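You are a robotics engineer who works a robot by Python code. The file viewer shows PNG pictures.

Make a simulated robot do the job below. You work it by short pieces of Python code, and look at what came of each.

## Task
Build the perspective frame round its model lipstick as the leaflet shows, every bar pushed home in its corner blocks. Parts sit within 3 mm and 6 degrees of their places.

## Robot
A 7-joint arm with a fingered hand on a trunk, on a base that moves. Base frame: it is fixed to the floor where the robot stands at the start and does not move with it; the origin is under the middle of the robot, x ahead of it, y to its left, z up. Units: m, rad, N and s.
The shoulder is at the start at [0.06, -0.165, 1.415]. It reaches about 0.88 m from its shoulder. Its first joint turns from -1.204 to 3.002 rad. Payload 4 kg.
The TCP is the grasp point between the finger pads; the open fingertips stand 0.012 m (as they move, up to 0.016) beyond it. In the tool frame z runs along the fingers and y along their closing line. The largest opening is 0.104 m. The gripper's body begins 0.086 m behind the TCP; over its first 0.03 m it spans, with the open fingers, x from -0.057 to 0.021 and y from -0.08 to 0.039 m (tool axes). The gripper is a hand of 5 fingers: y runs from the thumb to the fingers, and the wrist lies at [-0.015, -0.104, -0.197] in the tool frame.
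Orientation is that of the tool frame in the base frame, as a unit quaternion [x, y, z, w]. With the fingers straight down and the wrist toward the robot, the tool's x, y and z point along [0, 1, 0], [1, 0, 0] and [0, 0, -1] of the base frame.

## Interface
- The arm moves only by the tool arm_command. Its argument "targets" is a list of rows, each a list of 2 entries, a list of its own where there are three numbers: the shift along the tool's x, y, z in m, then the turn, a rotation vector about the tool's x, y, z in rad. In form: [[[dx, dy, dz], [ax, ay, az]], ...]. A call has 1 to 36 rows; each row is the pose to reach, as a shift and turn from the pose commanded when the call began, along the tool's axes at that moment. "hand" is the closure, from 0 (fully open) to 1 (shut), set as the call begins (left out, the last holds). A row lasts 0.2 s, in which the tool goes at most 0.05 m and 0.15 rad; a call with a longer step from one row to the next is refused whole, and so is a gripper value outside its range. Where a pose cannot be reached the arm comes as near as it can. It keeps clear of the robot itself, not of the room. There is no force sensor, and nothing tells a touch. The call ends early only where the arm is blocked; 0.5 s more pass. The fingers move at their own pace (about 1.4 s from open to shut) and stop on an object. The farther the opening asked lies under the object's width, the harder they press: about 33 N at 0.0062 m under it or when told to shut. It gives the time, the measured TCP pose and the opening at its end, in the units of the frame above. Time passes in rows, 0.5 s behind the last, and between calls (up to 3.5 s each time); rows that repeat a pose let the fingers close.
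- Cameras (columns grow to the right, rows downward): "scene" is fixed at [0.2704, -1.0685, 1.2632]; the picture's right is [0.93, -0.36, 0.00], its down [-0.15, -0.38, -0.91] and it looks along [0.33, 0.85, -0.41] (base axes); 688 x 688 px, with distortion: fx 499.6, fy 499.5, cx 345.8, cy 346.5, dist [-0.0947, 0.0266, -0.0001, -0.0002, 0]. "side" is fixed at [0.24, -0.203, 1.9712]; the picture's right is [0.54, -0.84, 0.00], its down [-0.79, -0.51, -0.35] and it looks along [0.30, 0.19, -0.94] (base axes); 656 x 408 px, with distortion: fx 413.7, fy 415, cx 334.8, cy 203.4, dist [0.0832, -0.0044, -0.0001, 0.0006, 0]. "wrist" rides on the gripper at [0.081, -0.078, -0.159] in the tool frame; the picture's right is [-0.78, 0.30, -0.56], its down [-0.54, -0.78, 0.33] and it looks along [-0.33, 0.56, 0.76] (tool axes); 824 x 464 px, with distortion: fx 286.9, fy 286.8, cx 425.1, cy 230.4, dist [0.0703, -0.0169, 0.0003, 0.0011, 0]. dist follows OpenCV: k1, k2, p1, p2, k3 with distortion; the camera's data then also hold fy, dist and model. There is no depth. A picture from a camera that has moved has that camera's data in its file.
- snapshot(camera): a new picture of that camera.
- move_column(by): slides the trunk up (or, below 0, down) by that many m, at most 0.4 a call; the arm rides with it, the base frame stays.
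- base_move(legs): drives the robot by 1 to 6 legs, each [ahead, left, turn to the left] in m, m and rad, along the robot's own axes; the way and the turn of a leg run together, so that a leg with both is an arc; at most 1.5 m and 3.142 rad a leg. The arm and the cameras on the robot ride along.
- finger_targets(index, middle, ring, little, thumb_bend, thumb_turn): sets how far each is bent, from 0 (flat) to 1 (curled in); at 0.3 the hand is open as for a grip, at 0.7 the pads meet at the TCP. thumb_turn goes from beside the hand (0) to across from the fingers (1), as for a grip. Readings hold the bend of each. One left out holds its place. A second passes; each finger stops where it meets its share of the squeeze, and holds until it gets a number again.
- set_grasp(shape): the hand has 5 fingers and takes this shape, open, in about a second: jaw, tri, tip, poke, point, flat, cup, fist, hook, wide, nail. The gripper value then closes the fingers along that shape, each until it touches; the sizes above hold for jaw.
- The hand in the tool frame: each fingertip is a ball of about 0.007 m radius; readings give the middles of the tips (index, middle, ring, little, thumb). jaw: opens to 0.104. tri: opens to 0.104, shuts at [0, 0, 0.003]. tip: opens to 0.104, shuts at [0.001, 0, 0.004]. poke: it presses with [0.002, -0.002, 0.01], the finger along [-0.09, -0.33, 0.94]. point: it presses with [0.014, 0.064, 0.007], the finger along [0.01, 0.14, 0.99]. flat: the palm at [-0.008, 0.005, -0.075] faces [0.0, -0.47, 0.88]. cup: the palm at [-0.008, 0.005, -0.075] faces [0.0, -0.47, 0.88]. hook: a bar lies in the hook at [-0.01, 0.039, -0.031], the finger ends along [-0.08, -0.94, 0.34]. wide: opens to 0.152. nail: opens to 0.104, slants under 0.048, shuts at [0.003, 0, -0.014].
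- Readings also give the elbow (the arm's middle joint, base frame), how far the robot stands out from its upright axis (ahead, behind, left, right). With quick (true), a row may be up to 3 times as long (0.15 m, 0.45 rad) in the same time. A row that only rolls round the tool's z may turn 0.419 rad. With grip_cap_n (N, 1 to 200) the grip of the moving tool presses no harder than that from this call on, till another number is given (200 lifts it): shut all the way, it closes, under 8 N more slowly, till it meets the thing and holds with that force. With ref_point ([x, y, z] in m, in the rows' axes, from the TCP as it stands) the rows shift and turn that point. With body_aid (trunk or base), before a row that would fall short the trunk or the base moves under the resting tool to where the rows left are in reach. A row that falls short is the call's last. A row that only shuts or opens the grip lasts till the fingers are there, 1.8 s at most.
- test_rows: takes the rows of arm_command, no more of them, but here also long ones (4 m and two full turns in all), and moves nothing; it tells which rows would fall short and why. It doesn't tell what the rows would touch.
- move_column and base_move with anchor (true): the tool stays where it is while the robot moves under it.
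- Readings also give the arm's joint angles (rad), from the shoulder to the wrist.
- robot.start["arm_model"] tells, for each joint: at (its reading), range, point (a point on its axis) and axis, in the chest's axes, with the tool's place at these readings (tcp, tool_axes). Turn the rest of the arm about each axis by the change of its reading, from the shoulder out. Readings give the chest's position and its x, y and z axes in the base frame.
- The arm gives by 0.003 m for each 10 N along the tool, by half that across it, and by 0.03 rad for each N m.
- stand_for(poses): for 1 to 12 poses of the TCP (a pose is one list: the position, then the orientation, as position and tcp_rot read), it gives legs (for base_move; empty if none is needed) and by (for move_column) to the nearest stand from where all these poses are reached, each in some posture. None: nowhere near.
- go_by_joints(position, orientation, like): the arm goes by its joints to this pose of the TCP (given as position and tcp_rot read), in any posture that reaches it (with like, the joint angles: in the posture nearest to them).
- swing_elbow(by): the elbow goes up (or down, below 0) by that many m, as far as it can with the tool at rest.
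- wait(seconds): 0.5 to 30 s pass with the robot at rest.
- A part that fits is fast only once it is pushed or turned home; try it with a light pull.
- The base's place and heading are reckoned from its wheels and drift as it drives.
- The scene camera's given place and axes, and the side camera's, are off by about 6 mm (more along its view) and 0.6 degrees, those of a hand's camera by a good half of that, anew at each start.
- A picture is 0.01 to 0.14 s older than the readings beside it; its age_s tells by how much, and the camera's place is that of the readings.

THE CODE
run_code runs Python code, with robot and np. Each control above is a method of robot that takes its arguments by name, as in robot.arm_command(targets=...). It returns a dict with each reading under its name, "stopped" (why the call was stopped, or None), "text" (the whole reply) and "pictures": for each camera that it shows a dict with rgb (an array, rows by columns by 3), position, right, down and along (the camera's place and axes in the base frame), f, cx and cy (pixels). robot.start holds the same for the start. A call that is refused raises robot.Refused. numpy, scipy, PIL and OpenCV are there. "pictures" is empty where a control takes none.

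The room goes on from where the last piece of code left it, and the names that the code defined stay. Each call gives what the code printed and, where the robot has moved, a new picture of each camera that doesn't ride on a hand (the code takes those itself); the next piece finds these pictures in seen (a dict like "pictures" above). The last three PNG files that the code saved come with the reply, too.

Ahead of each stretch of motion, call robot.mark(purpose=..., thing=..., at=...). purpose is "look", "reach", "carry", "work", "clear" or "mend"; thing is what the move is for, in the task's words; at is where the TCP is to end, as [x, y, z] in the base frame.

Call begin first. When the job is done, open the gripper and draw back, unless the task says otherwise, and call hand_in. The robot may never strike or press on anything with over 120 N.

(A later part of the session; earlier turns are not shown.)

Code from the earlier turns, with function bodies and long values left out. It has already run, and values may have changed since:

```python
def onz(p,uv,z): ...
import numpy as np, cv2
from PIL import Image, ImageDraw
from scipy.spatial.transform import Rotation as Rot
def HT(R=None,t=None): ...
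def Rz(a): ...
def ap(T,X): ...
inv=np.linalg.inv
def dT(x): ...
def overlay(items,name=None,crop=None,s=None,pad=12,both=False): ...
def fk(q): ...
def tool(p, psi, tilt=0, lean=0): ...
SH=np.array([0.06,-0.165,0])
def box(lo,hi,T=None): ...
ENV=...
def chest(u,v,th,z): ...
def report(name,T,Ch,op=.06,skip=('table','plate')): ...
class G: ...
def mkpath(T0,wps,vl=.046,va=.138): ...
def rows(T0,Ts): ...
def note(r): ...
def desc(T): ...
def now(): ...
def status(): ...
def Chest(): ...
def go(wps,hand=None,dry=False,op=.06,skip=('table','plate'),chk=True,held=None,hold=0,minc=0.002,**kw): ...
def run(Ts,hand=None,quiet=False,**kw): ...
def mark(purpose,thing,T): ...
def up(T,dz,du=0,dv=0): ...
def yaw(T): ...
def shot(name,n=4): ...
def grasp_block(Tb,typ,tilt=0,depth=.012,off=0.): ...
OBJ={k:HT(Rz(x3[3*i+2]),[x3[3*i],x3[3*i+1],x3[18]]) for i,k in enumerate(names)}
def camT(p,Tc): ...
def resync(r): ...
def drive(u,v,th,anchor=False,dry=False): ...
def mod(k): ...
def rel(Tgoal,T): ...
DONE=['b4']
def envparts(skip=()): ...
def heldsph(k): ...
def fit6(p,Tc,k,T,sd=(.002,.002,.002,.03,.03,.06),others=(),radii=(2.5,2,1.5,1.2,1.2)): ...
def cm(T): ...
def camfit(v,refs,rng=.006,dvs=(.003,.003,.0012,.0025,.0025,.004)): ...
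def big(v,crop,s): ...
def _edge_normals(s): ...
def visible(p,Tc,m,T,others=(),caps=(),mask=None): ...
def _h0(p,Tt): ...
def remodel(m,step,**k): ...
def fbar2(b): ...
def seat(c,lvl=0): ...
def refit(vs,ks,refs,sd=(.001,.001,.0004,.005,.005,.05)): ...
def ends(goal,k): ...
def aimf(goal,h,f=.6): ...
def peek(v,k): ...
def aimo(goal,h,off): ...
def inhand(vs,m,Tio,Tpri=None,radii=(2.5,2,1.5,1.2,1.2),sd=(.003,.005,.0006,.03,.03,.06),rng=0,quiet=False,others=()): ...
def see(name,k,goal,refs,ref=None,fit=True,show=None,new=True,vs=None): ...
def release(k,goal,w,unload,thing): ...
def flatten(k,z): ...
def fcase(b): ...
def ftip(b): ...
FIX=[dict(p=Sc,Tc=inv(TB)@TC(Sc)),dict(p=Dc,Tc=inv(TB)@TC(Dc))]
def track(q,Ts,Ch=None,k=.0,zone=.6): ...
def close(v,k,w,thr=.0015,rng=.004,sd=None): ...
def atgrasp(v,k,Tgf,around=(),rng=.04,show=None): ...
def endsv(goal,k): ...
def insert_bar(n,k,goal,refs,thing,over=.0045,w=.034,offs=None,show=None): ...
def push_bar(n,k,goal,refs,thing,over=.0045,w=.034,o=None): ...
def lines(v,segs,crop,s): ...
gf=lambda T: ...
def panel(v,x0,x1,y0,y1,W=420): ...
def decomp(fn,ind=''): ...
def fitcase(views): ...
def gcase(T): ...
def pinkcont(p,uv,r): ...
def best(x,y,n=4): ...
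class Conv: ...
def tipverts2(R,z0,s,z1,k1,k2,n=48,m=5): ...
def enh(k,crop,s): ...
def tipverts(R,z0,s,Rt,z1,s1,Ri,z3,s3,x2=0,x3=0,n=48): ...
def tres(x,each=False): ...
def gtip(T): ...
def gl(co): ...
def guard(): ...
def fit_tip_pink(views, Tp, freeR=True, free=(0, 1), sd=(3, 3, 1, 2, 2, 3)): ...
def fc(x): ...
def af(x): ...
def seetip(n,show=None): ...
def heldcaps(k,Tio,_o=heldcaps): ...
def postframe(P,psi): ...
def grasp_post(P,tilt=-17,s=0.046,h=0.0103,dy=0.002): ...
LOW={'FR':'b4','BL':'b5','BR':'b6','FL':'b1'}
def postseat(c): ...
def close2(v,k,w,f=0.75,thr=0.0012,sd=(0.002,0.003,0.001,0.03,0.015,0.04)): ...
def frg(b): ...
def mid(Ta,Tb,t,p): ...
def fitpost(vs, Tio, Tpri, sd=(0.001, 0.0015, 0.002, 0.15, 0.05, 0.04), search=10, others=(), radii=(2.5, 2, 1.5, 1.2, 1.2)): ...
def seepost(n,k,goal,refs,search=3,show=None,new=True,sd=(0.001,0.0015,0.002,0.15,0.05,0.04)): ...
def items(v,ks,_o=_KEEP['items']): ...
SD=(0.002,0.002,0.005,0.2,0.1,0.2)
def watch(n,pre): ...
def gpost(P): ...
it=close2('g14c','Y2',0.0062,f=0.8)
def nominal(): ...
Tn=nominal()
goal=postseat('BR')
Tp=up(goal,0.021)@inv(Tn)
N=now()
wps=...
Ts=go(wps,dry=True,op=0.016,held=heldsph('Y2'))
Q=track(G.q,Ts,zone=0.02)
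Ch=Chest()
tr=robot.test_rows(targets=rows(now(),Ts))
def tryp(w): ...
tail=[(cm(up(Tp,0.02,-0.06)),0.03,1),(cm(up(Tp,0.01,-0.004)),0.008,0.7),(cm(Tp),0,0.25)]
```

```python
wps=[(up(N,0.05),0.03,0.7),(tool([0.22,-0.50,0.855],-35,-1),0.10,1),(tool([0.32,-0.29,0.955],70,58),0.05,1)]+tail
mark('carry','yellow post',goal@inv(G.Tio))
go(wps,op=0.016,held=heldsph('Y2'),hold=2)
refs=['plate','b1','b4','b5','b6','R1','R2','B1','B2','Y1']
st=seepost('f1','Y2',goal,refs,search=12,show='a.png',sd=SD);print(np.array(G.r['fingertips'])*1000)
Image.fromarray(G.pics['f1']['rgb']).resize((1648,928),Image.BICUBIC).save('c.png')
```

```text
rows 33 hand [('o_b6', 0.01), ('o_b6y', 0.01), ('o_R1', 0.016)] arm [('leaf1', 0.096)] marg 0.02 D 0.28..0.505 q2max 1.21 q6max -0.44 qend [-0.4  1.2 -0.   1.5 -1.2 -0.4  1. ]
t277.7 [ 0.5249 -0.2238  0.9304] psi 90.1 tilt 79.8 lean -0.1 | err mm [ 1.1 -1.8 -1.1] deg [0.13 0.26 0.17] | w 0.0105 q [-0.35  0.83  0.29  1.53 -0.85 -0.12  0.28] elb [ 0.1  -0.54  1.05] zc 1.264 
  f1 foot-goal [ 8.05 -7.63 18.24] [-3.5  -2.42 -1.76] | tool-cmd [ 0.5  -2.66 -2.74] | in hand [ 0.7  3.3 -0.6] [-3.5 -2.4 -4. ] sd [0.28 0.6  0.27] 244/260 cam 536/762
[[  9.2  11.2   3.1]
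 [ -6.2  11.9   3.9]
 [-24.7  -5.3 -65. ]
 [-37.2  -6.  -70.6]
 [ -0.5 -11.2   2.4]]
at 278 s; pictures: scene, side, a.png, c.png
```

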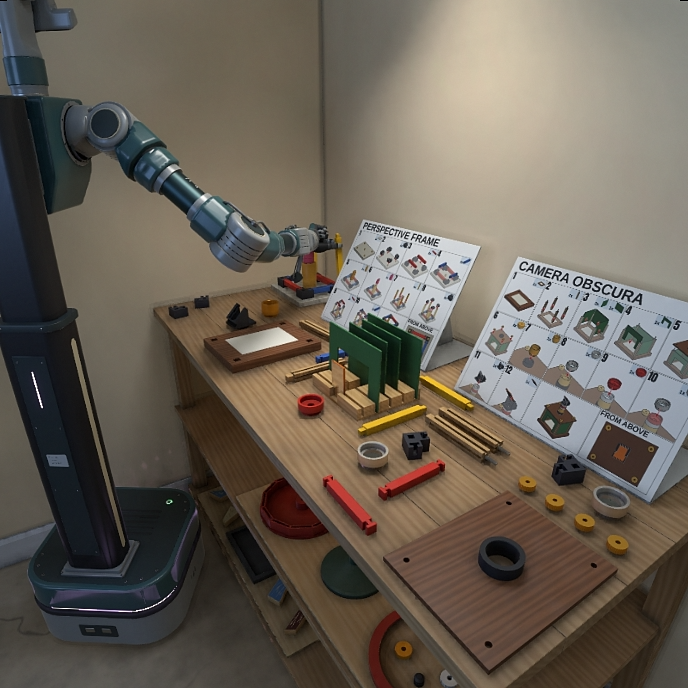

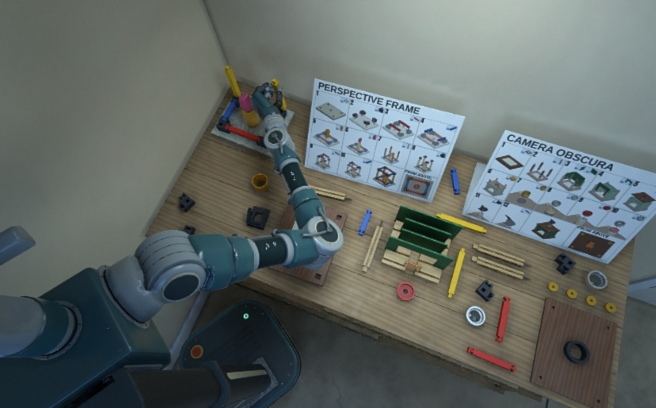

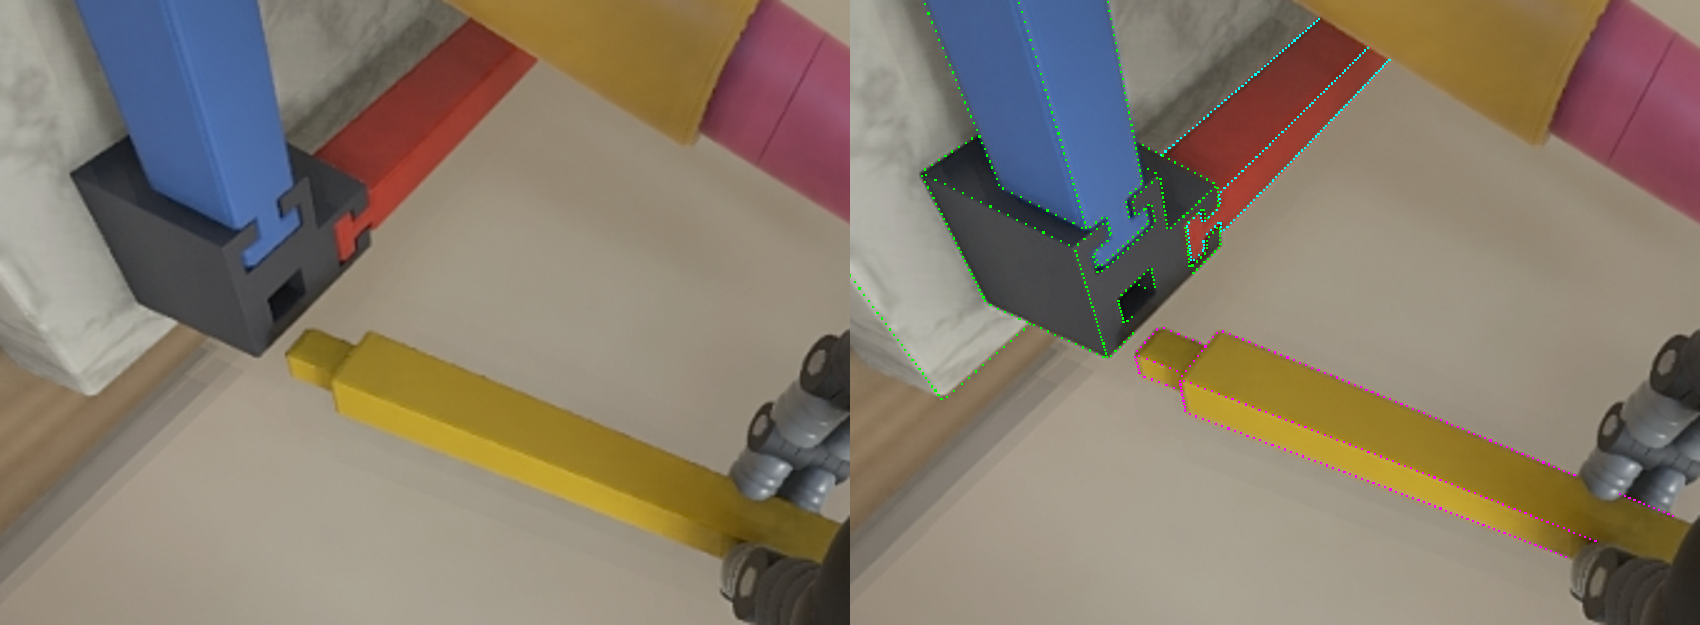

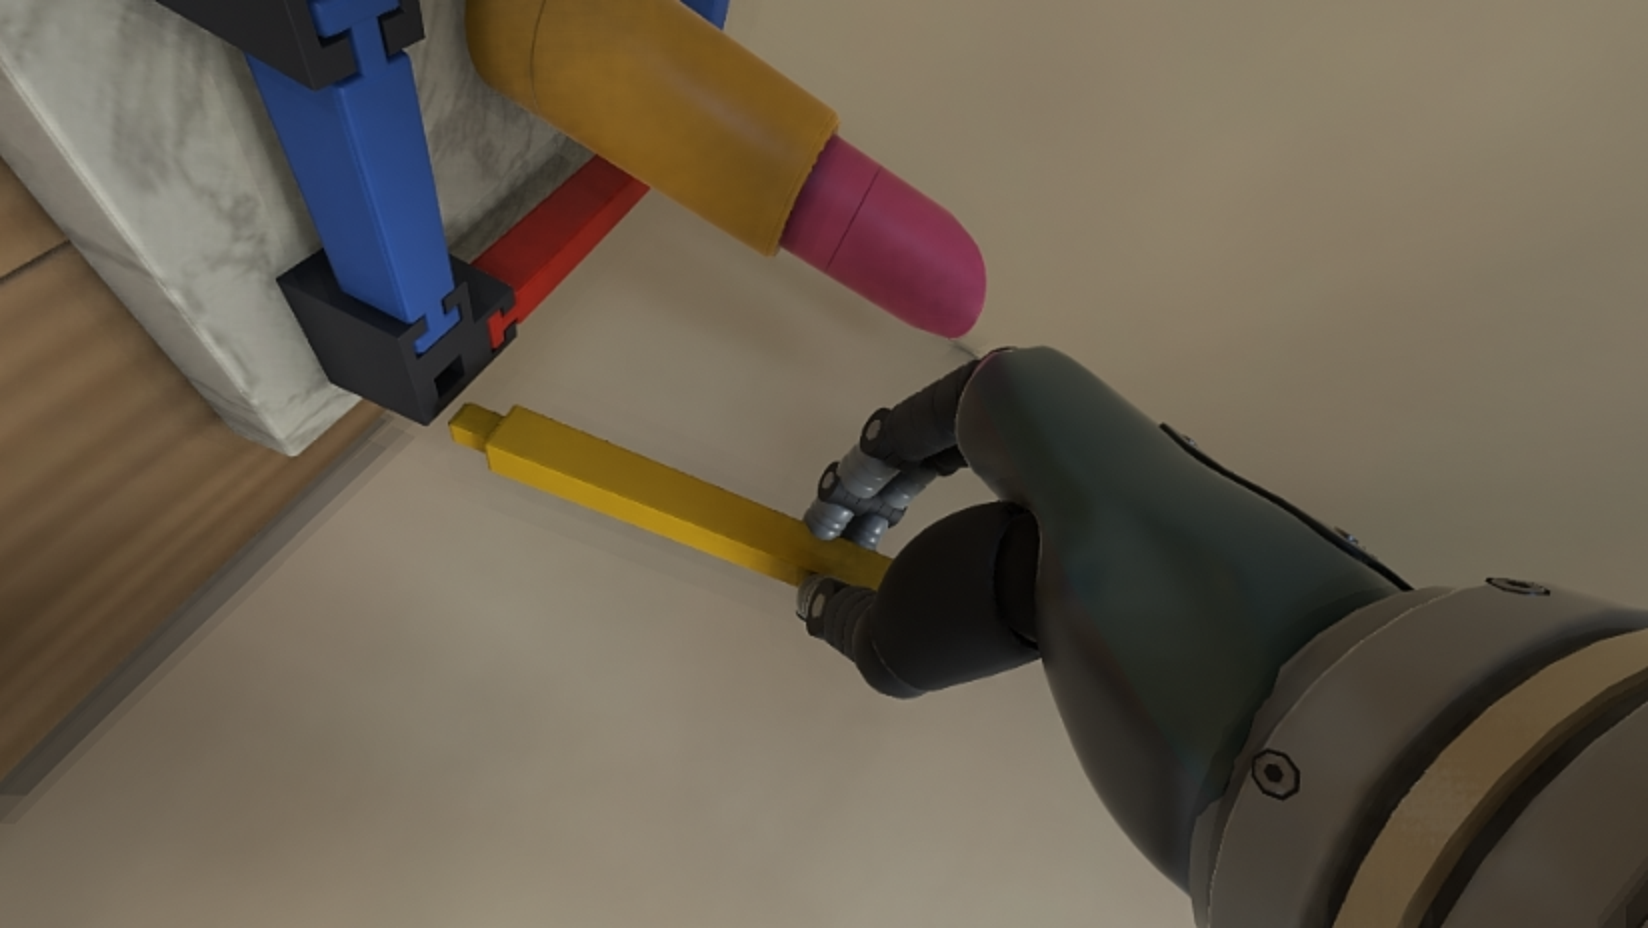

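```python
def unyaw(T,f=1.0):
    g=HT(None,[0,0,ap(inv(T),[0,0,0.0035])[2]]);a=np.arcsin(T[1,2])*f
    return T@g@HT(Rot.from_rotvec([a,0,0]).as_matrix())@inv(g)
Tk=G.Tio.copy();G.Tio=unyaw(Tk);offs=[G.tc.copy(),np.array([-0.5,-2.2,-1.6])]
A=aimo(goal,0.0152,np.mean(offs,0));print(desc(A));G.Tio=Tk
mark('work','yellow post',goal@inv(G.Tio))
go([(A,0,0.2)],op=0.016,held=heldsph('Y2')[3:],hold=1)
watch(1,'fc')
r=robot.finger_targets(little=1.0);note(r)
watch(3,'fd')
```

```text
[ 0.5212 -0.2221  0.9285] psi 91.6 tilt 77.4 lean 0.0
  rows 4 hand [('tip2', 0.021), ('tip', 0.025), ('o_b6', 0.032)] arm [('leaf1', 0.103)] marg 0.75 D 0.50..0.500 q2max 0.89 q6max -0.13 qend [-0.4  0.9  0.3  1.6 -0.8 -0.1  0.3]
t278.7 [ 0.521  -0.223   0.9276] psi 91.7 tilt 77.6 lean 0.0 | err mm [-0.3 -0.9 -0.9] deg [-0.   -0.2   0.08] | w 0.0109 q [-0.39  0.87  0.28  1.54 -0.81 -0.11  0.31] elb [ 0.1  -0.55  1.06] zc 1.264 
t278.7 [ 0.3  3.1 -0.8] [-2.  -2.6 -4.1] 235 w 0.0109 [ 9.2 11.2  3.1] [-7.  12.1  2.6] [  1.2 -11.2   2.3] [0.68, 0.67, 1.0, 1.0, 0.66, 1.0]
t279.6 [ 1.4  3.6 -1.2] [ 7.  -2.5 -5.7] 235 w 0.0093 [ 7.6 12.1  3.1] [-9.7 10.7  2.5] [  3.5 -11.3   2.4] [0.67, 0.69, 1.0, 1.0, 0.66, 1.0]
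t280.1 [ 1.2  3.5 -1.3] [ 7.  -2.7 -5.8] 229 w 0.0093 [ 7.6 12.1  3.1] [-9.7 10.7  2.5] [  3.5 -11.3   2.4] [0.67, 0.69, 1.0, 1.0, 0.66, 1.0]
t280.6 [ 1.2  3.5 -1.4] [ 7.  -2.7 -5.7] 227 w 0.0093 [ 7.6 12.1  3.1] [-9.7 10.7  2.5] [  3.5 -11.3   2.4] [0.67, 0.69, 1.0, 1.0, 0.66, 1.0]
at 281 s; pictures: scene, side
```

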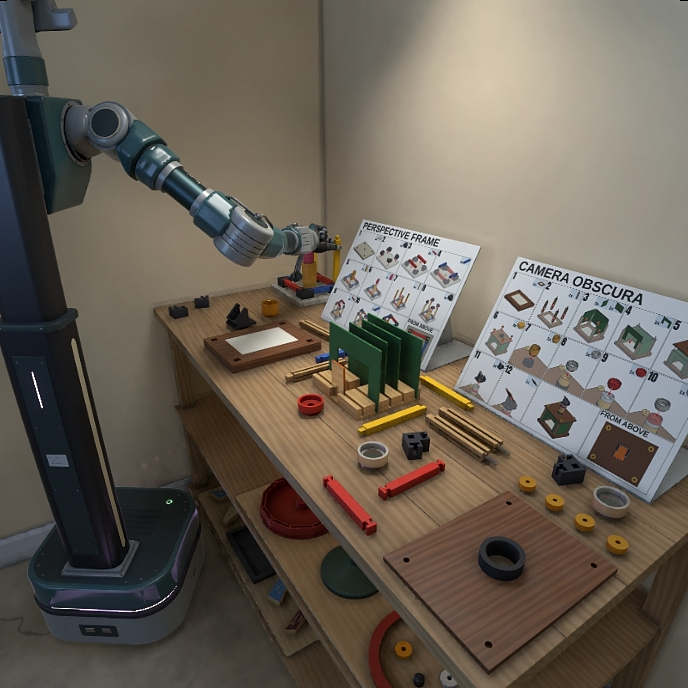

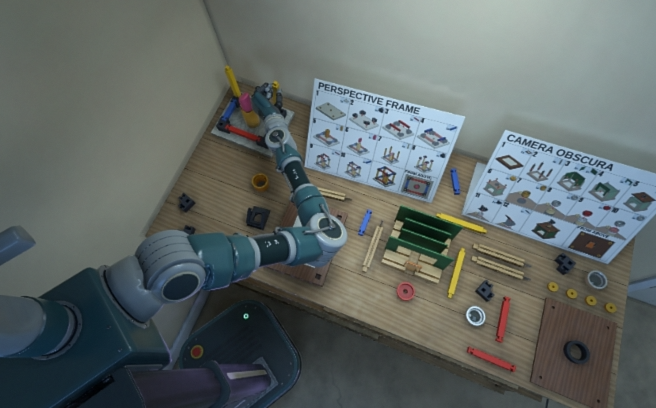

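```python
st=seepost('f2','Y2',goal,refs,sd=SD);offs.append(G.tc.copy())
A=aimo(goal,0.0148,np.mean(offs,0));print(desc(A))
Tp=A;report('seat',up(A,-0.018),Chest(),0.034)
go([(A,0,0.2)],op=0.016,held=heldsph('Y2')[3:],hold=1)
st=seepost('f3','Y2',goal,refs,show='a.png',sd=SD);offs.append(G.tc.copy())
```

```text
f2 foot-goal [ 1.82 15.33 14.48] [ 6.79 -0.82 -2.05] | tool-cmd [-0.61 -1.26 -3.02] | in hand [ 1.2  3.5 -1.4] [ 7.  -2.7 -5.8] sd [0.34 0.63 0.33] 226/251 cam 573/798
[ 0.521  -0.2226  0.9294] psi 93.7 tilt 76.3 lean 6.8
seat D0.504 [('tip2', 0.017), ('tip', 0.017)]  | q6+1 sw -120..80 best -10 [-0.1  0.4  0.7  1.5 -2.1  0.5  0.9] c0.09 | q6-1 sw -120..120 best -30 [-0.2  0.6  0.5  1.5  1.  -0.3 -1.9] c0.09
  rows 6 hand [('tip2', 0.021), ('tip', 0.025), ('o_b6', 0.032)] arm [('leaf1', 0.104)] marg 0.67 D 0.49..0.499 q2max 1.07 q6max -0.15 qend [-0.5  1.1  0.2  1.6 -0.7 -0.2  0.3]
t281.9 [ 0.5197 -0.2243  0.93  ] psi 93.8 tilt 76.0 lean 6.7 | err mm [-1.3 -1.7  0.6] deg [0.01 0.3  0.04] | w 0.0093 q [-0.48  1.06  0.19  1.57 -0.7  -0.2   0.33] elb [ 0.14 -0.56  1.11] zc 1.264 
  f3 foot-goal [-3.15  0.04 16.17] [-0.26  0.91 -0.1 ] | tool-cmd [-1.71 -1.57 -1.65] | in hand [ 1.4  3.5 -0.7] [ 6.7 -2.2 -5.7] sd [0.3  0.57 0.29] 242/250 cam 606/825
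at 282 s; pictures: scene, side, a.png
```

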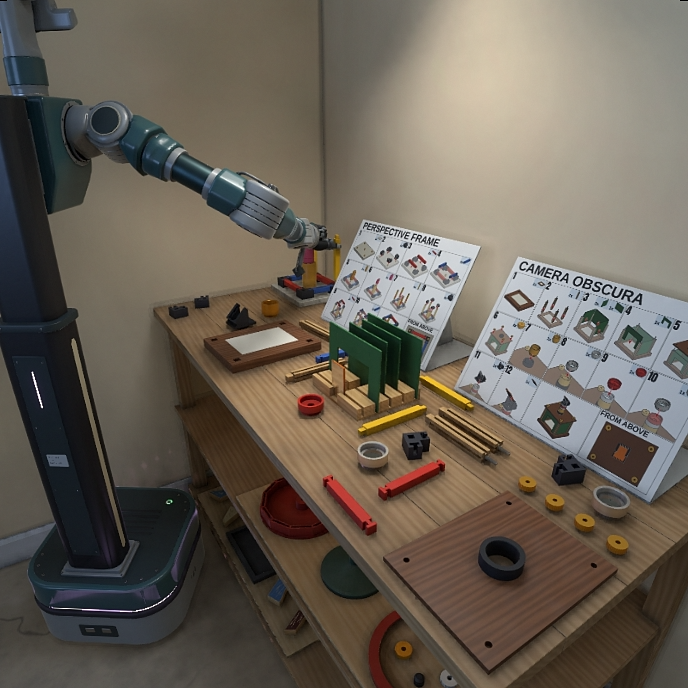

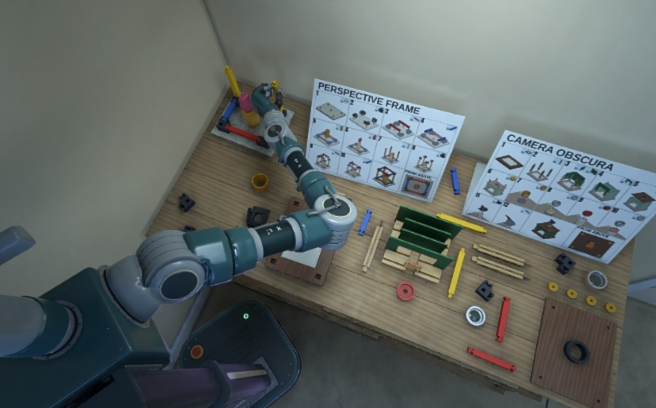

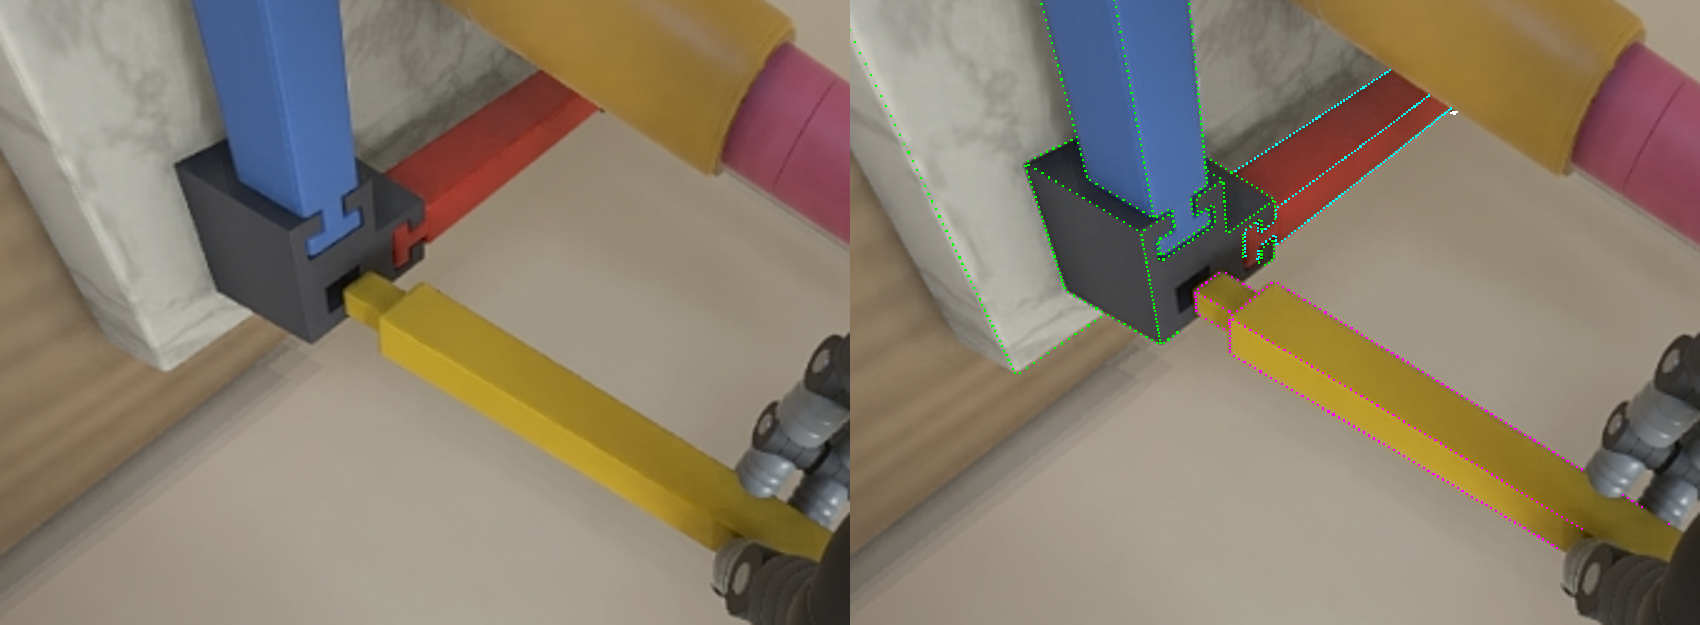

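```python
def pool(vs,k,goal):
    G.Tio,_=fitpost(vs,G.Tio,G.Tpri,sd=SD,search=0)
    R=HT(None,[0,0,-0.0763]);G.off=rel(goal@R,G.Tt@G.Tio@R);print('  pooled',np.round(G.px[:3]*1000,1),np.round(np.degrees(G.px[3:]),1),'foot',*G.off)
pool(['f3','f2','fd0'],'Y2',goal)
e=G.off[0].copy();m_=np.mean(offs,0)-G.tc;print(m_)
du,dv=-(e[0]+0.6*m_[0])/1000,-(e[1]+0.6*m_[1])/1000
A=up(now(),-(e[2]-14.2)/1000,du,dv)
run([A,A]+[up(A,-d) for d in (0.001,0.0022,0.0034,0.0046)],quiet=True);status()
st=seepost('f4','Y2',goal,refs,show='a.png',sd=SD)
```

```text
pooled [ 1.8  3.7 -0.9] [ 6.7 -2.1 -5.7] foot [-2.94  0.23 15.96] [-0.27  0.99 -0.1 ]
[ 1.13   -0.3525 -0.6025]
t283.4 [ 0.5224 -0.2243  0.9235] psi 93.7 tilt 76.0 lean 6.6 | err mm [-0.9 -1.6  0.5] deg [0.17 0.29 0.02] | w 0.0093 q [-0.46  1.04  0.18  1.55 -0.71 -0.18  0.32] elb [ 0.13 -0.56  1.1 ] zc 1.264 
  f4 foot-goal [1.48 0.82 9.28] [ 0.56 -1.13 -0.09] | tool-cmd [-2.32 -1.81 -1.62] | in hand [ 0.2  3.  -1.5] [ 7.4 -4.3 -5.7] sd [0.43 0.81 0.29] 228/238 cam 604/834
at 283 s; pictures: scene, side, a.png
```

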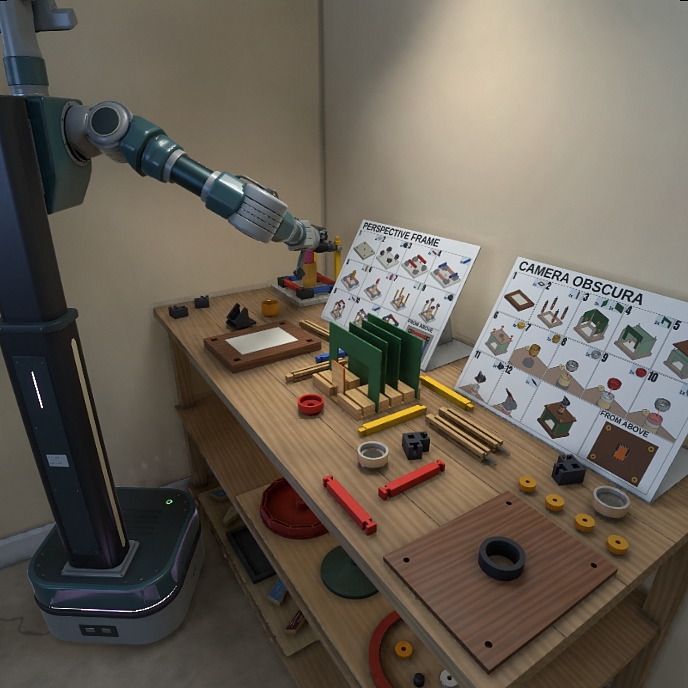

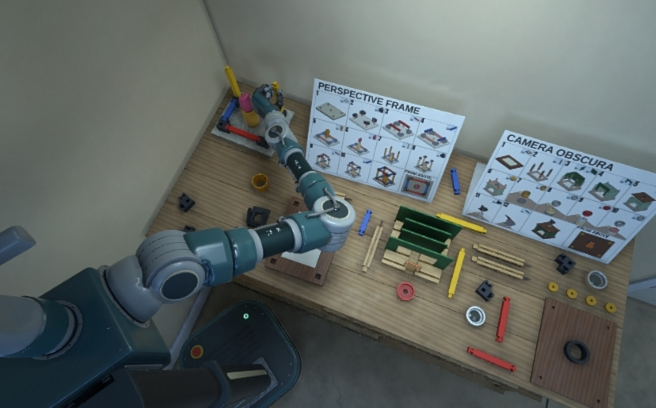

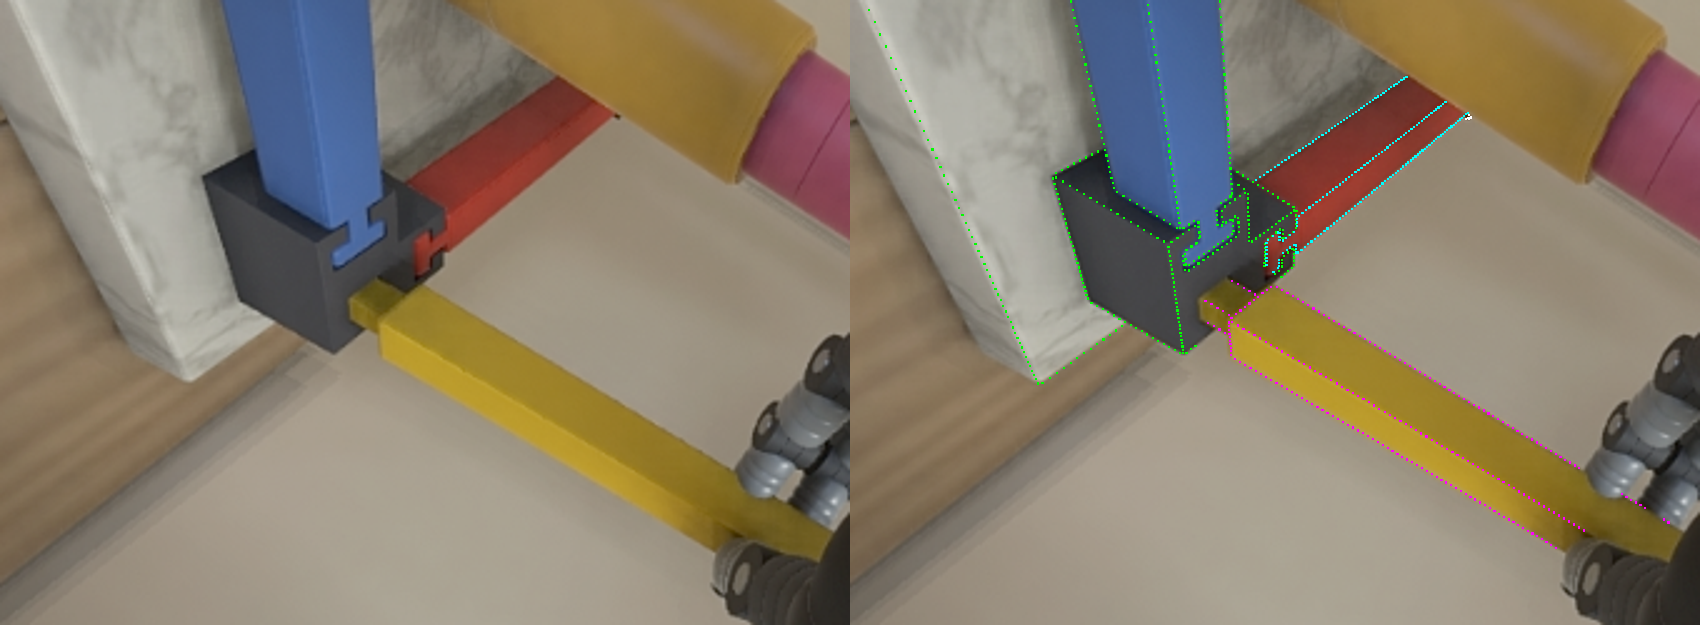

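```python
A=now();d_=0.0093+0.004
run([up(A,-d_*x_,0.0007*min(1,2*x_),0) for x_ in np.linspace(0,1,7)[1:]],quiet=True);status()
st=seepost('f5','Y2',goal,refs,show='a.png',sd=SD);print(np.array(G.r['fingertips'])*1000)
```

```text
t285.0 [ 0.5234 -0.223   0.9135] psi 93.8 tilt 76.4 lean 6.4 | err mm [-0.6 -0.3  3.8] deg [ 0.39 -0.05  0.1 ] | w 0.0093 q [-0.4   0.99  0.18  1.51 -0.75 -0.14  0.3 ] elb [ 0.12 -0.55  1.09] zc 1.265 
  f5 foot-goal [1.38 0.77 0.04] [ 0.02 -0.2   0.17] | tool-cmd [-1.68 -1.08  1.5 ] | in hand [ 0.6  3.2 -0.5] [ 6.7 -3.1 -5.5] sd [0.41 0.77 0.3 ] 224/229 cam 622/859
[[  6.5  12.7   3. ]
 [-10.7  11.5   3.3]
 [-24.5  -3.5 -65.1]
 [-34.8  -8.7 -66.7]
 [  2.  -10.5   1.9]]
at 285 s; pictures: scene, side, a.png
```

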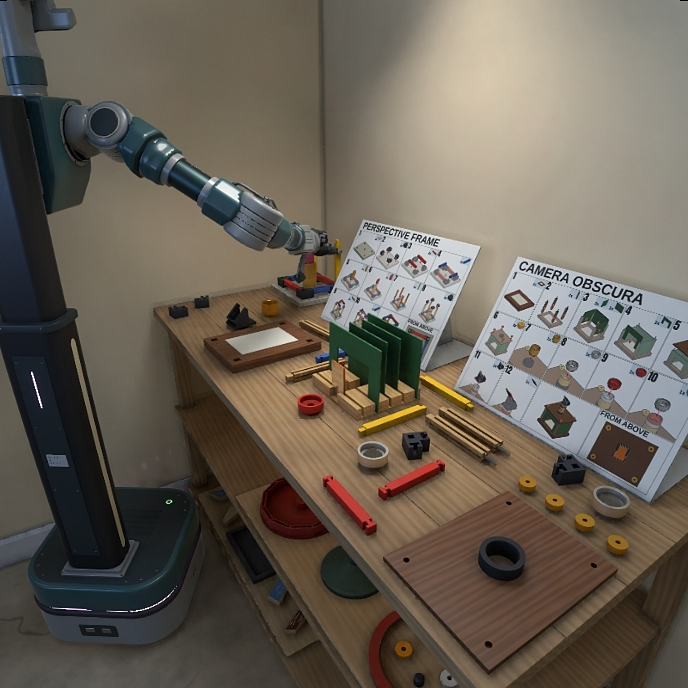

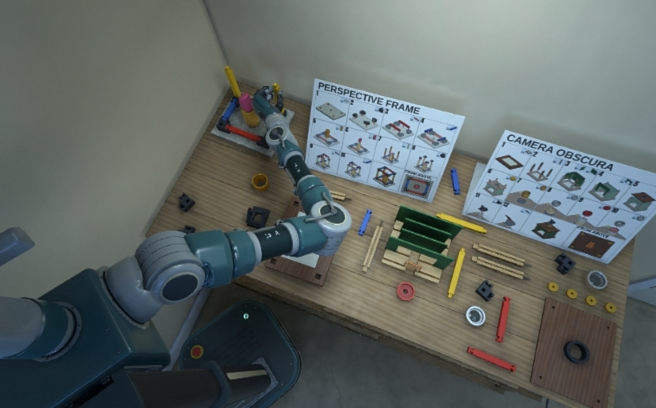

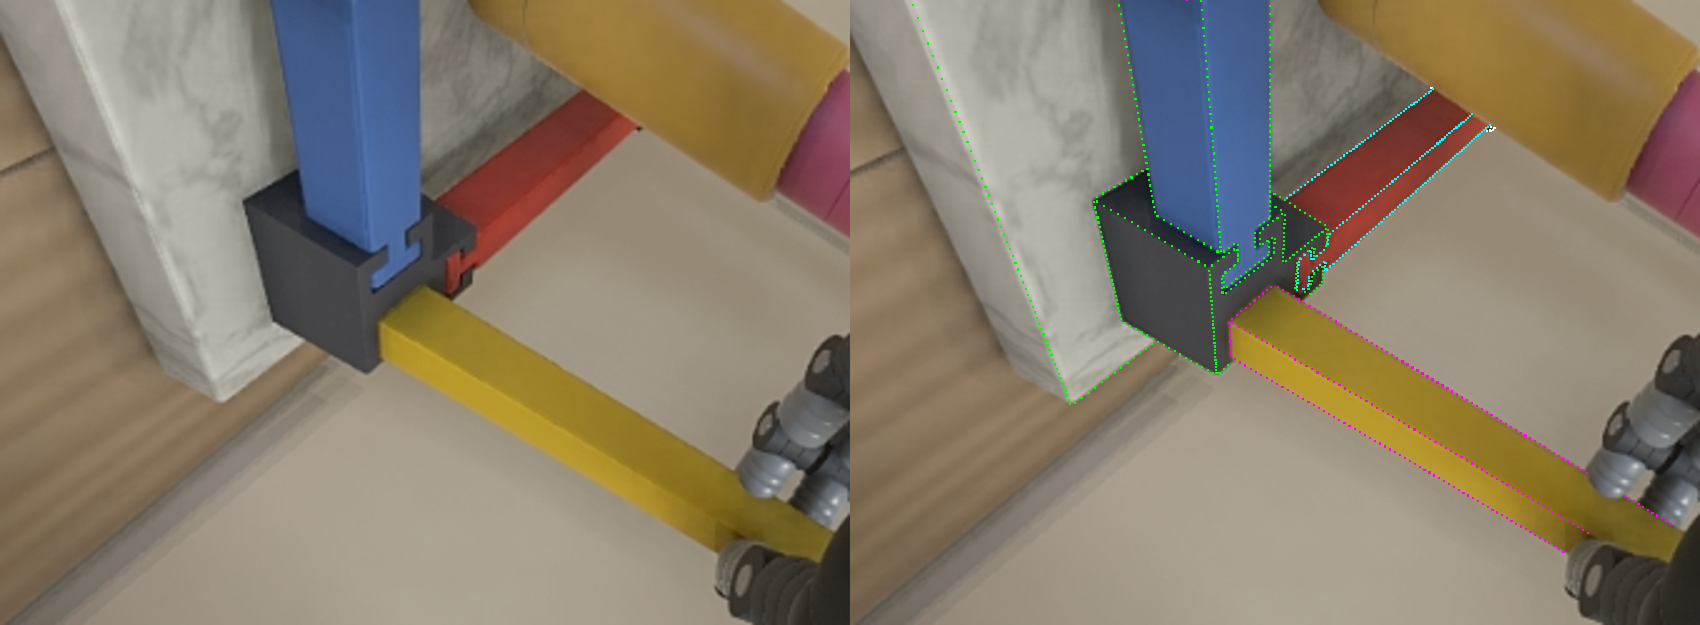

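```python
guard();Y2goal=goal.copy()
for k in ('Y3','Y4'): print(k,OBJ[k][:3,3])
ENV['wpost1']=box((-0.009,-0.085,0),(0.009,0.085,0.018),HT(None,[0.27,-1.0,G.zt]))
print({k:(np.round(v[0][:3,3],3),np.round(v[1],3)) for k,v in ENV.items() if not k.startswith('o_')})
sc=robot.snapshot(camera='side')['pictures']['side'];pf=camT(FIX[1]['p'],FIX[1]['Tc']) if FIX[1]['p']['rgb'].shape[0]==408 else camT(FIX[0]['p'],FIX[0]['Tc'])
pf=dict(pf,rgb=np.mean([robot.snapshot(camera='side')['pictures']['side']['rgb'] for i in range(6)],0).astype('uint8'))
for nm,uvs in dict(w1=[(948,492),(1058,531)],w2=[(945,517),(1058,558)],w3=[(765,443),(728,543)],w4=[(602,373),(703,399)],lens2=[(1193,560)],nut=[(1105,574),(1143,587),(1182,601),(1221,615)]).items():
    print(nm,[np.round(onz(pf,(np.array(u)+.5)/2-.5,G.zt+0.012),3) for u in uvs])
```

```text
Y3 [ 0.2261 -0.9096  0.7676]
Y4 [ 0.3768 -0.8822  0.7676]
{'wallL': (array([-1.   ,  0.507,  1.5  ]), array([2.   , 0.492, 1.5  ])), 'wallB': (array([ 1.31, -1.  ,  1.5 ]), array([0.69, 2.  , 1.5 ])), 'table': (array([ 0.305, -0.7  ,  0.379]), array([0.305, 0.7  , 0.379])), 'leaf1': (array([ 0.475, -0.564,  0.891]), array([0.21 , 0.15 , 0.003])), 'leaf2': (array([ 0.486, -1.085,  0.894]), array([0.211, 0.15 , 0.003])), 'green': (array([ 0.268, -0.781,  0.826]), array([0.054, 0.091, 0.066])), 'rack': (array([ 0.248, -0.781,  0.775]), array([0.088, 0.091, 0.015])), 'mirror': (array([ 0.19 , -0.78 ,  0.795]), array([0.01 , 0.02 , 0.035])), 'holder': (array([ 0.172, -0.3  ,  0.79 ]), array([0.037, 0.032, 0.03 ])), 'cup': (array([ 0.277, -0.26 ,  0.78 ]), array([0.024, 0.024, 0.02 ])), 'wood': (array([ 0.143, -0.478,  0.77 ]), array([0.123, 0.097, 0.011])), 'plate': (array([ 0.47 , -0.138,  0.766]), array([0.09 , 0.112, 0.006])), 'redring': (array([ 0.145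, -0.788,  0.77 ]), array([0.025, 0.027, 0.01 ])), 'lens': (array([ 0.13 , -0.982,  0.771]), array([0.03 , 0.028, 0.011])), 'leaf1base': (array([ 0.485, -0.566,  0.762]), array([0.095, 0.214, 0.002])), 'case': (array([ 0.47 , -0.142,  0.821]), array([0.02 , 0.02 , 0.044])), 'tip': (array([ 0.47 , -0.142,  0.887]), array([0.015, 0.015, 0.022])), 'tip2': (array([ 0.469, -0.147,  0.897]), array([0.01 , 0.012, 0.032])), 'wpost1': (array([ 0.27 , -1.   ,  0.769]), array([0.009, 0.085, 0.009]))}
w1 [array([ 0.321, -0.935,  0.772]), array([ 0.321, -1.094,  0.772])]
w2 [array([ 0.282, -0.94 ,  0.772]), array([ 0.283, -1.101,  0.772])]
w3 [array([ 0.296, -0.658,  0.772]), array([ 0.13 , -0.657,  0.772])]
w4 [array([ 0.313, -0.379,  0.772]), array([ 0.329, -0.544,  0.772])]
lens2 [array([ 0.348, -1.271,  0.772])]
nut [array([ 0.284, -1.165,  0.772]), array([ 0.285, -1.216,  0.772]), array([ 0.285, -1.266,  0.772]), array([ 0.286, -1.316,  0.772])]
at 285 s; pictures: none, as the robot has not moved
```

```python
z0_=G.zt
ENV['wpost1']=box((0.311,-1.096,z0_),(0.331,-0.933,z0_+0.019));ENV['wpost2']=box((0.272,-1.103,z0_),(0.293,-0.938,z0_+0.019))
ENV['wpost3']=box((0.128,-0.668,z0_),(0.298,-0.647,z0_+0.019));ENV['wpost4']=box((0.305,-0.546,z0_),(0.337,-0.377,z0_+0.019))
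ENV['lens2']=box((0.32,-1.30,z0_),(0.376,-1.243,z0_+0.023));ENV['nuts']=box((0.27,-1.331,z0_),(0.30,-1.15,z0_+0.012))
decomp(chest)
def upblk(c): 
    B=OBJ[LOW[c]];return HT(Rz(yaw(seat(c,0))),B[:3,3]+[0,0,0.1552])
Tn_=np.array([[-0.174,0,-0.985,0.04],[0,1,0,-0.001],[0.985,0,-0.174,0.012],[0,0,0,1]])
def tasksB():
    yield 'Y3',gpost(postframe(OBJ['Y3'],-90)),'Y3',0.034
    yield 'Y4',gpost(postframe(OBJ['Y4'],0)),'Y4',0.034
    yield 'FLpost',postseat('FL')@inv(Tn_),None,0.034
    yield 'FRpost',postseat('FR')@inv(Tn_),None,0.034
    yield 'b7',grasp_block(OBJ['b7'],90,10),'b7',0.058
    yield 'FRblk',grasp_block(upblk('FR'),90,10),None,0.058
    yield 'b8',grasp_block(OBJ['b8'],270,22),'b8',0.058
for v_,z_ in ((-0.615,1.265),(-0.615,1.19)):
    Ch=chest(-0.256,v_,57.5,z_);print('---',v_,z_,np.round(ap(Ch,SH),3))
    for nm,T,k,op in tasksB():
        envparts(skip=('tip','case',k));report(nm,T,Ch,op)
```

```text
def chest (u, v, th, z) : return HT(Rz(th),[u,v,z])
--- -0.615 1.265 [-0.085 -0.653  1.265]
Y3 D0.402 [('rack', -0.003), ('lens', 0.008)]  | q6+1 sw 20..70 best 40 [ 0.2 -0.2  1.8  2.   2.6  1.1 -2.3] c0.05 | q6-1 sw -60..100 best -30 [-0.7  0.   1.   2.  -0.1 -1.5  1.8] c0.06
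Y4 D0.568 [('leaf2', -0.006), ('wpost1', 0.01)]  | q6+1 sw -50..30 best 0 [-0.3  0.4  1.5  1.2 -2.4  1.1  2.6] c0.05 | q6-1 sw -80..90 best 0 [-0.3  0.4  1.5  1.2  0.8 -1.1 -0.6] c0.05
FLpost D0.655 [('wallL', 0.021), ('tip', 0.053)]  | q6+1 sw -90..120 best 0 [ 0.9 -0.  -0.   0.4  1.3  0.4 -2.6] c0.11 | q6-1 sw -120..120 best 0 [ 0.9 -0.  -0.   0.4 -1.9 -0.4  0.5] c0.11
FRpost D0.541 [('holder', 0.012), ('cup', 0.044)]  | q6+1 sw -100..20 best 0 [0.3 0.1 0.1 1.3 2.3 0.3 2.5] c0.08 | q6-1 sw -120..30 best -70 [ 0.7  0.7 -1.1  1.3 -0.7 -0.9  0.4] c0.07
b7 D0.452 [('lens', 0.005), ('wpost2', 0.01)]  | q6-1 sw -50..70 best 30 [ 0.1  0.1  2.   1.8  0.2 -1.2 -0.7] c0.08
FRblk D0.591 [('tip2', 0.041), ('tip', 0.049)]  | q6+1 sw -120..120 best -30 [ 0.8  0.6 -0.3  1.1 -2.3  1.2  2.5] c0.13 | q6-1 sw -120..120 best -60 [ 1.   0.8 -0.9  1.1  1.3 -1.  -0.5] c0.13
b8 D0.647 [('leaf2', 0.005), ('nuts', 0.014)]  | q6+1 sw -120..-100 best -100 [-1.   0.9  0.5  0.5 -1.9  0.3 -2.8] c0.13 | q6-1 sw -120..50 best 0 [-0.4  0.8  1.8  0.5  0.2 -0.6 -0.4] c0.11
--- -0.615 1.19 [-0.085 -0.653  1.19 ]
Y3 D0.350 [('rack', -0.003), ('lens', 0.008)]  | q6+1 sw -120..110 best 50 [ 0.4 -0.1  1.9  2.1  2.6  1.3 -2.6] c0.05 | q6-1 sw -100..120 best -20 [-0.6 -0.   1.2  2.1 -0.1 -1.6  1.6] c0.06
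Y4 D0.533 [('leaf2', -0.006), ('wpost1', 0.01)]  | q6+1 sw -120..120 best 10 [-0.2  0.4  1.7  1.4 -2.5  1.4  2.6] c0.03 | q6-1 sw -110..120 best -10 [-0.4  0.4  1.5  1.4  0.9 -1.2 -0.4] c0.05
FLpost D0.624 [('wallL', 0.021), ('tip', 0.053)]  | q6+1 sw -70..40 best 20 [ 0.8 -0.2  0.3  0.8  1.7  0.3  2.8] c0.10 | q6-1 sw -120..40 best -60 [ 1.   0.3 -1.   0.8 -0.6 -0.8  0.2] c0.11
FRpost D0.502 [('holder', 0.012), ('cup', 0.044)]  | q6+1 sw -80..10 best -10 [ 0.3  0.2 -0.   1.5  2.6  0.6  2.4] c0.04 | q6-1 sw -120..30 best -50 [ 0.5  0.6 -0.6  1.5 -0.5 -0.9 -0.1] c0.05
b7 D0.408 [('lens', 0.005), ('wpost2', 0.01)]  | q6+1 sw -50..120 best -40 [-0.8  0.   1.3  1.9 -2.7  1.1 -2.8] c0.08 | q6-1 sw -50..120 best 30 [ 0.1  0.1  2.   1.9  0.1 -1.4 -0.7] c0.05
FRblk D0.580 [('tip2', 0.041), ('tip', 0.049)]  | q6+1 sw -120..120 best -20 [ 0.9  0.5 -0.2  1.1 -2.4  1.4  2.5] c0.13 | q6-1 sw -120..120 best -80 [ 1.4  0.9 -1.4  1.1  1.6 -0.9 -0.4] c0.14
b8 D0.616 [('leaf2', 0.005), ('nuts', 0.014)]  | q6+1 sw -110..60 best -90 [ 1.9  2.3 -2.2  0.9 -2.1  0.5 -2.7] c0.13 | q6-1 sw -110..60 best 0 [-0.4  0.7  1.8  0.9  0.2 -0.9 -0.4] c0.08
at 285 s; pictures: none, as the robot has not moved
```

```python
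release('Y2',Y2goal,0.034,0.003,'yellow post')
p=shot('f6');st=camfit('f6',refs)
Tn,it=fit6(p,st[0]['Tc'],'Y2',Y2goal,sd=(.002,.002,.001,.02,.02,.04),others=[(mod(j),OBJ[j]) for j in DONE if j!='Y2'])
N=now();envparts(skip=('tip','case'))
E_=tool([0.33,-0.27,1.02],35,25)
mark('clear','yellow post',E_)
go([(up(N,0.014,-0.05,-0.004),0.025,0.6),(tool([0.40,-0.245,0.975],75,58),0.05,1),(E_,0,1)],op=0.036,hold=0)
```

```text
fit6 Y2 [0.88 0.54 0.  ] [ 0.02 -0.39  0.87] sd [0.51 0.29 0.35] 261 249
  rows 14 hand [('o_Y2', 0.01), ('tip2', 0.016), ('tip', 0.018)] arm [('leaf1', 0.11)] marg 0.20 D 0.30..0.495 q2max 1.12 q6max -0.20 qend [-0.7  1.1  0.7  2.3  0.5 -1.6  0.6]
t289.4 [ 0.3283 -0.2712  1.0216] psi 35.0 tilt 25.0 lean -0.2 | err mm [-1.7 -1.2  1.6] deg [ 0.06 -0.15  0.05] | w 0.0354 q [-0.62  1.07  0.67  2.32  0.52 -1.58  0.55] elb [ 0.13 -0.58  1.13] zc 1.264
at 289 s; pictures: scene, side
```

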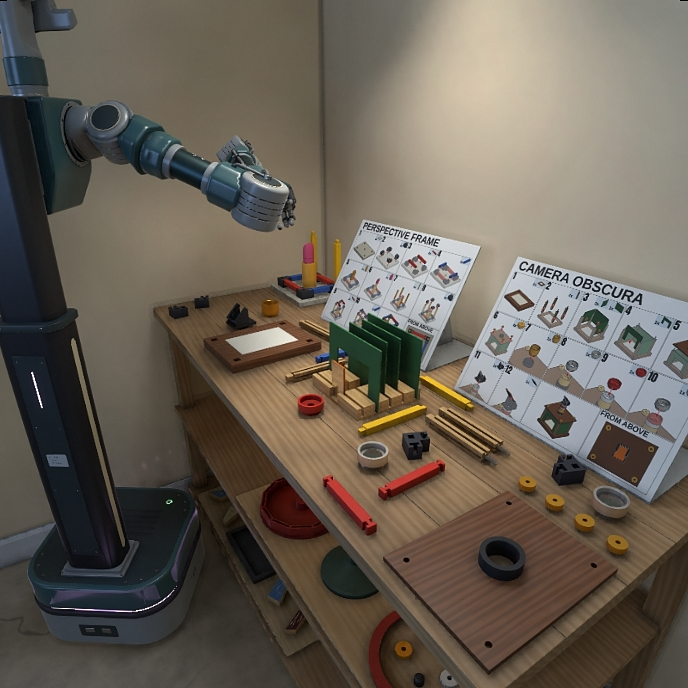

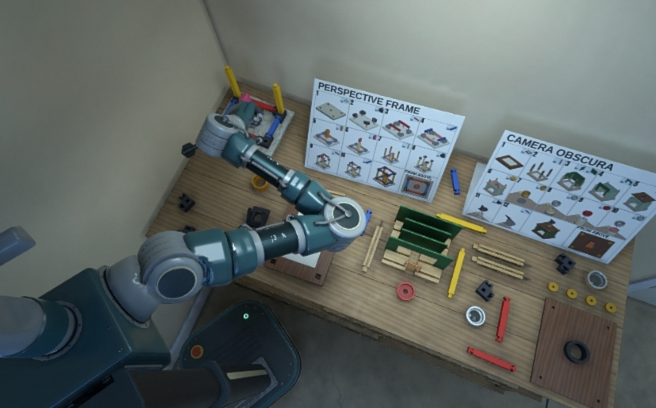

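```python
for n in ('resync','locate'): decomp(globals()[n])
mark('reach','yellow post',up(now(),-0.075,0,-0.304))
drive(-0.257,-0.615,57.6)
r=robot.move_column(by=-0.075);resync(r);status()
p=shot('k1');Image.fromarray(p['rgb']).resize((1648,928),Image.BICUBIC).save('c.png')
```

```text
def resync (r) : G.r=r; G.cmd=pose(r); note(r); return None
def locate (v, ks, rng=0.03, arng=4, astep=1.0) : p=G.pics[v]; if rng FALSE->L218; L128:; for in ks (end L170); k=it; append OBJ[k][(:3,3)]; ->L128; L170:; ks; k=k; D=coarse(items(v,ks),np.mean([],0),rng,arng,astep=astep); p['TB']=(p['TB']@D); L218:; _=scenefit({v:ks},[],stances=[[v]],radii=(2.5, 2, 1.5, 1.2, 1.2)); st=_0; Ds=_1; G.TB=p['TB'].copy(); print('  stance',np.round(stance(),3)); return st; !SWAP; !SWAP; k=?
leg [-0.257 -0.159  0.   ]
stance [-0.249 -0.614 57.947] [0.1098, -0.1605, 1.245]
t291.6 [ 0.3299 -0.5691  1.0196] psi 35.3 tilt 24.9 lean -0.1 | err mm [0. 0. 0.] deg [0. 0. 0.] | w 0.0354 q [-0.62  1.07  0.67  2.32  0.52 -1.58  0.55] elb [ 0.13 -0.88  1.13] zc 1.264 
t293.0 [ 0.3312 -0.571   0.9453] psi 35.4 tilt 24.8 lean -0.1 | err mm [0. 0. 0.] deg [0. 0. 0.] | w 0.0354 q [-0.62  1.06  0.66  2.32  0.52 -1.58  0.54] elb [ 0.13 -0.88  1.06] zc 1.191
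at 293 s; pictures: scene, side, c.png
```

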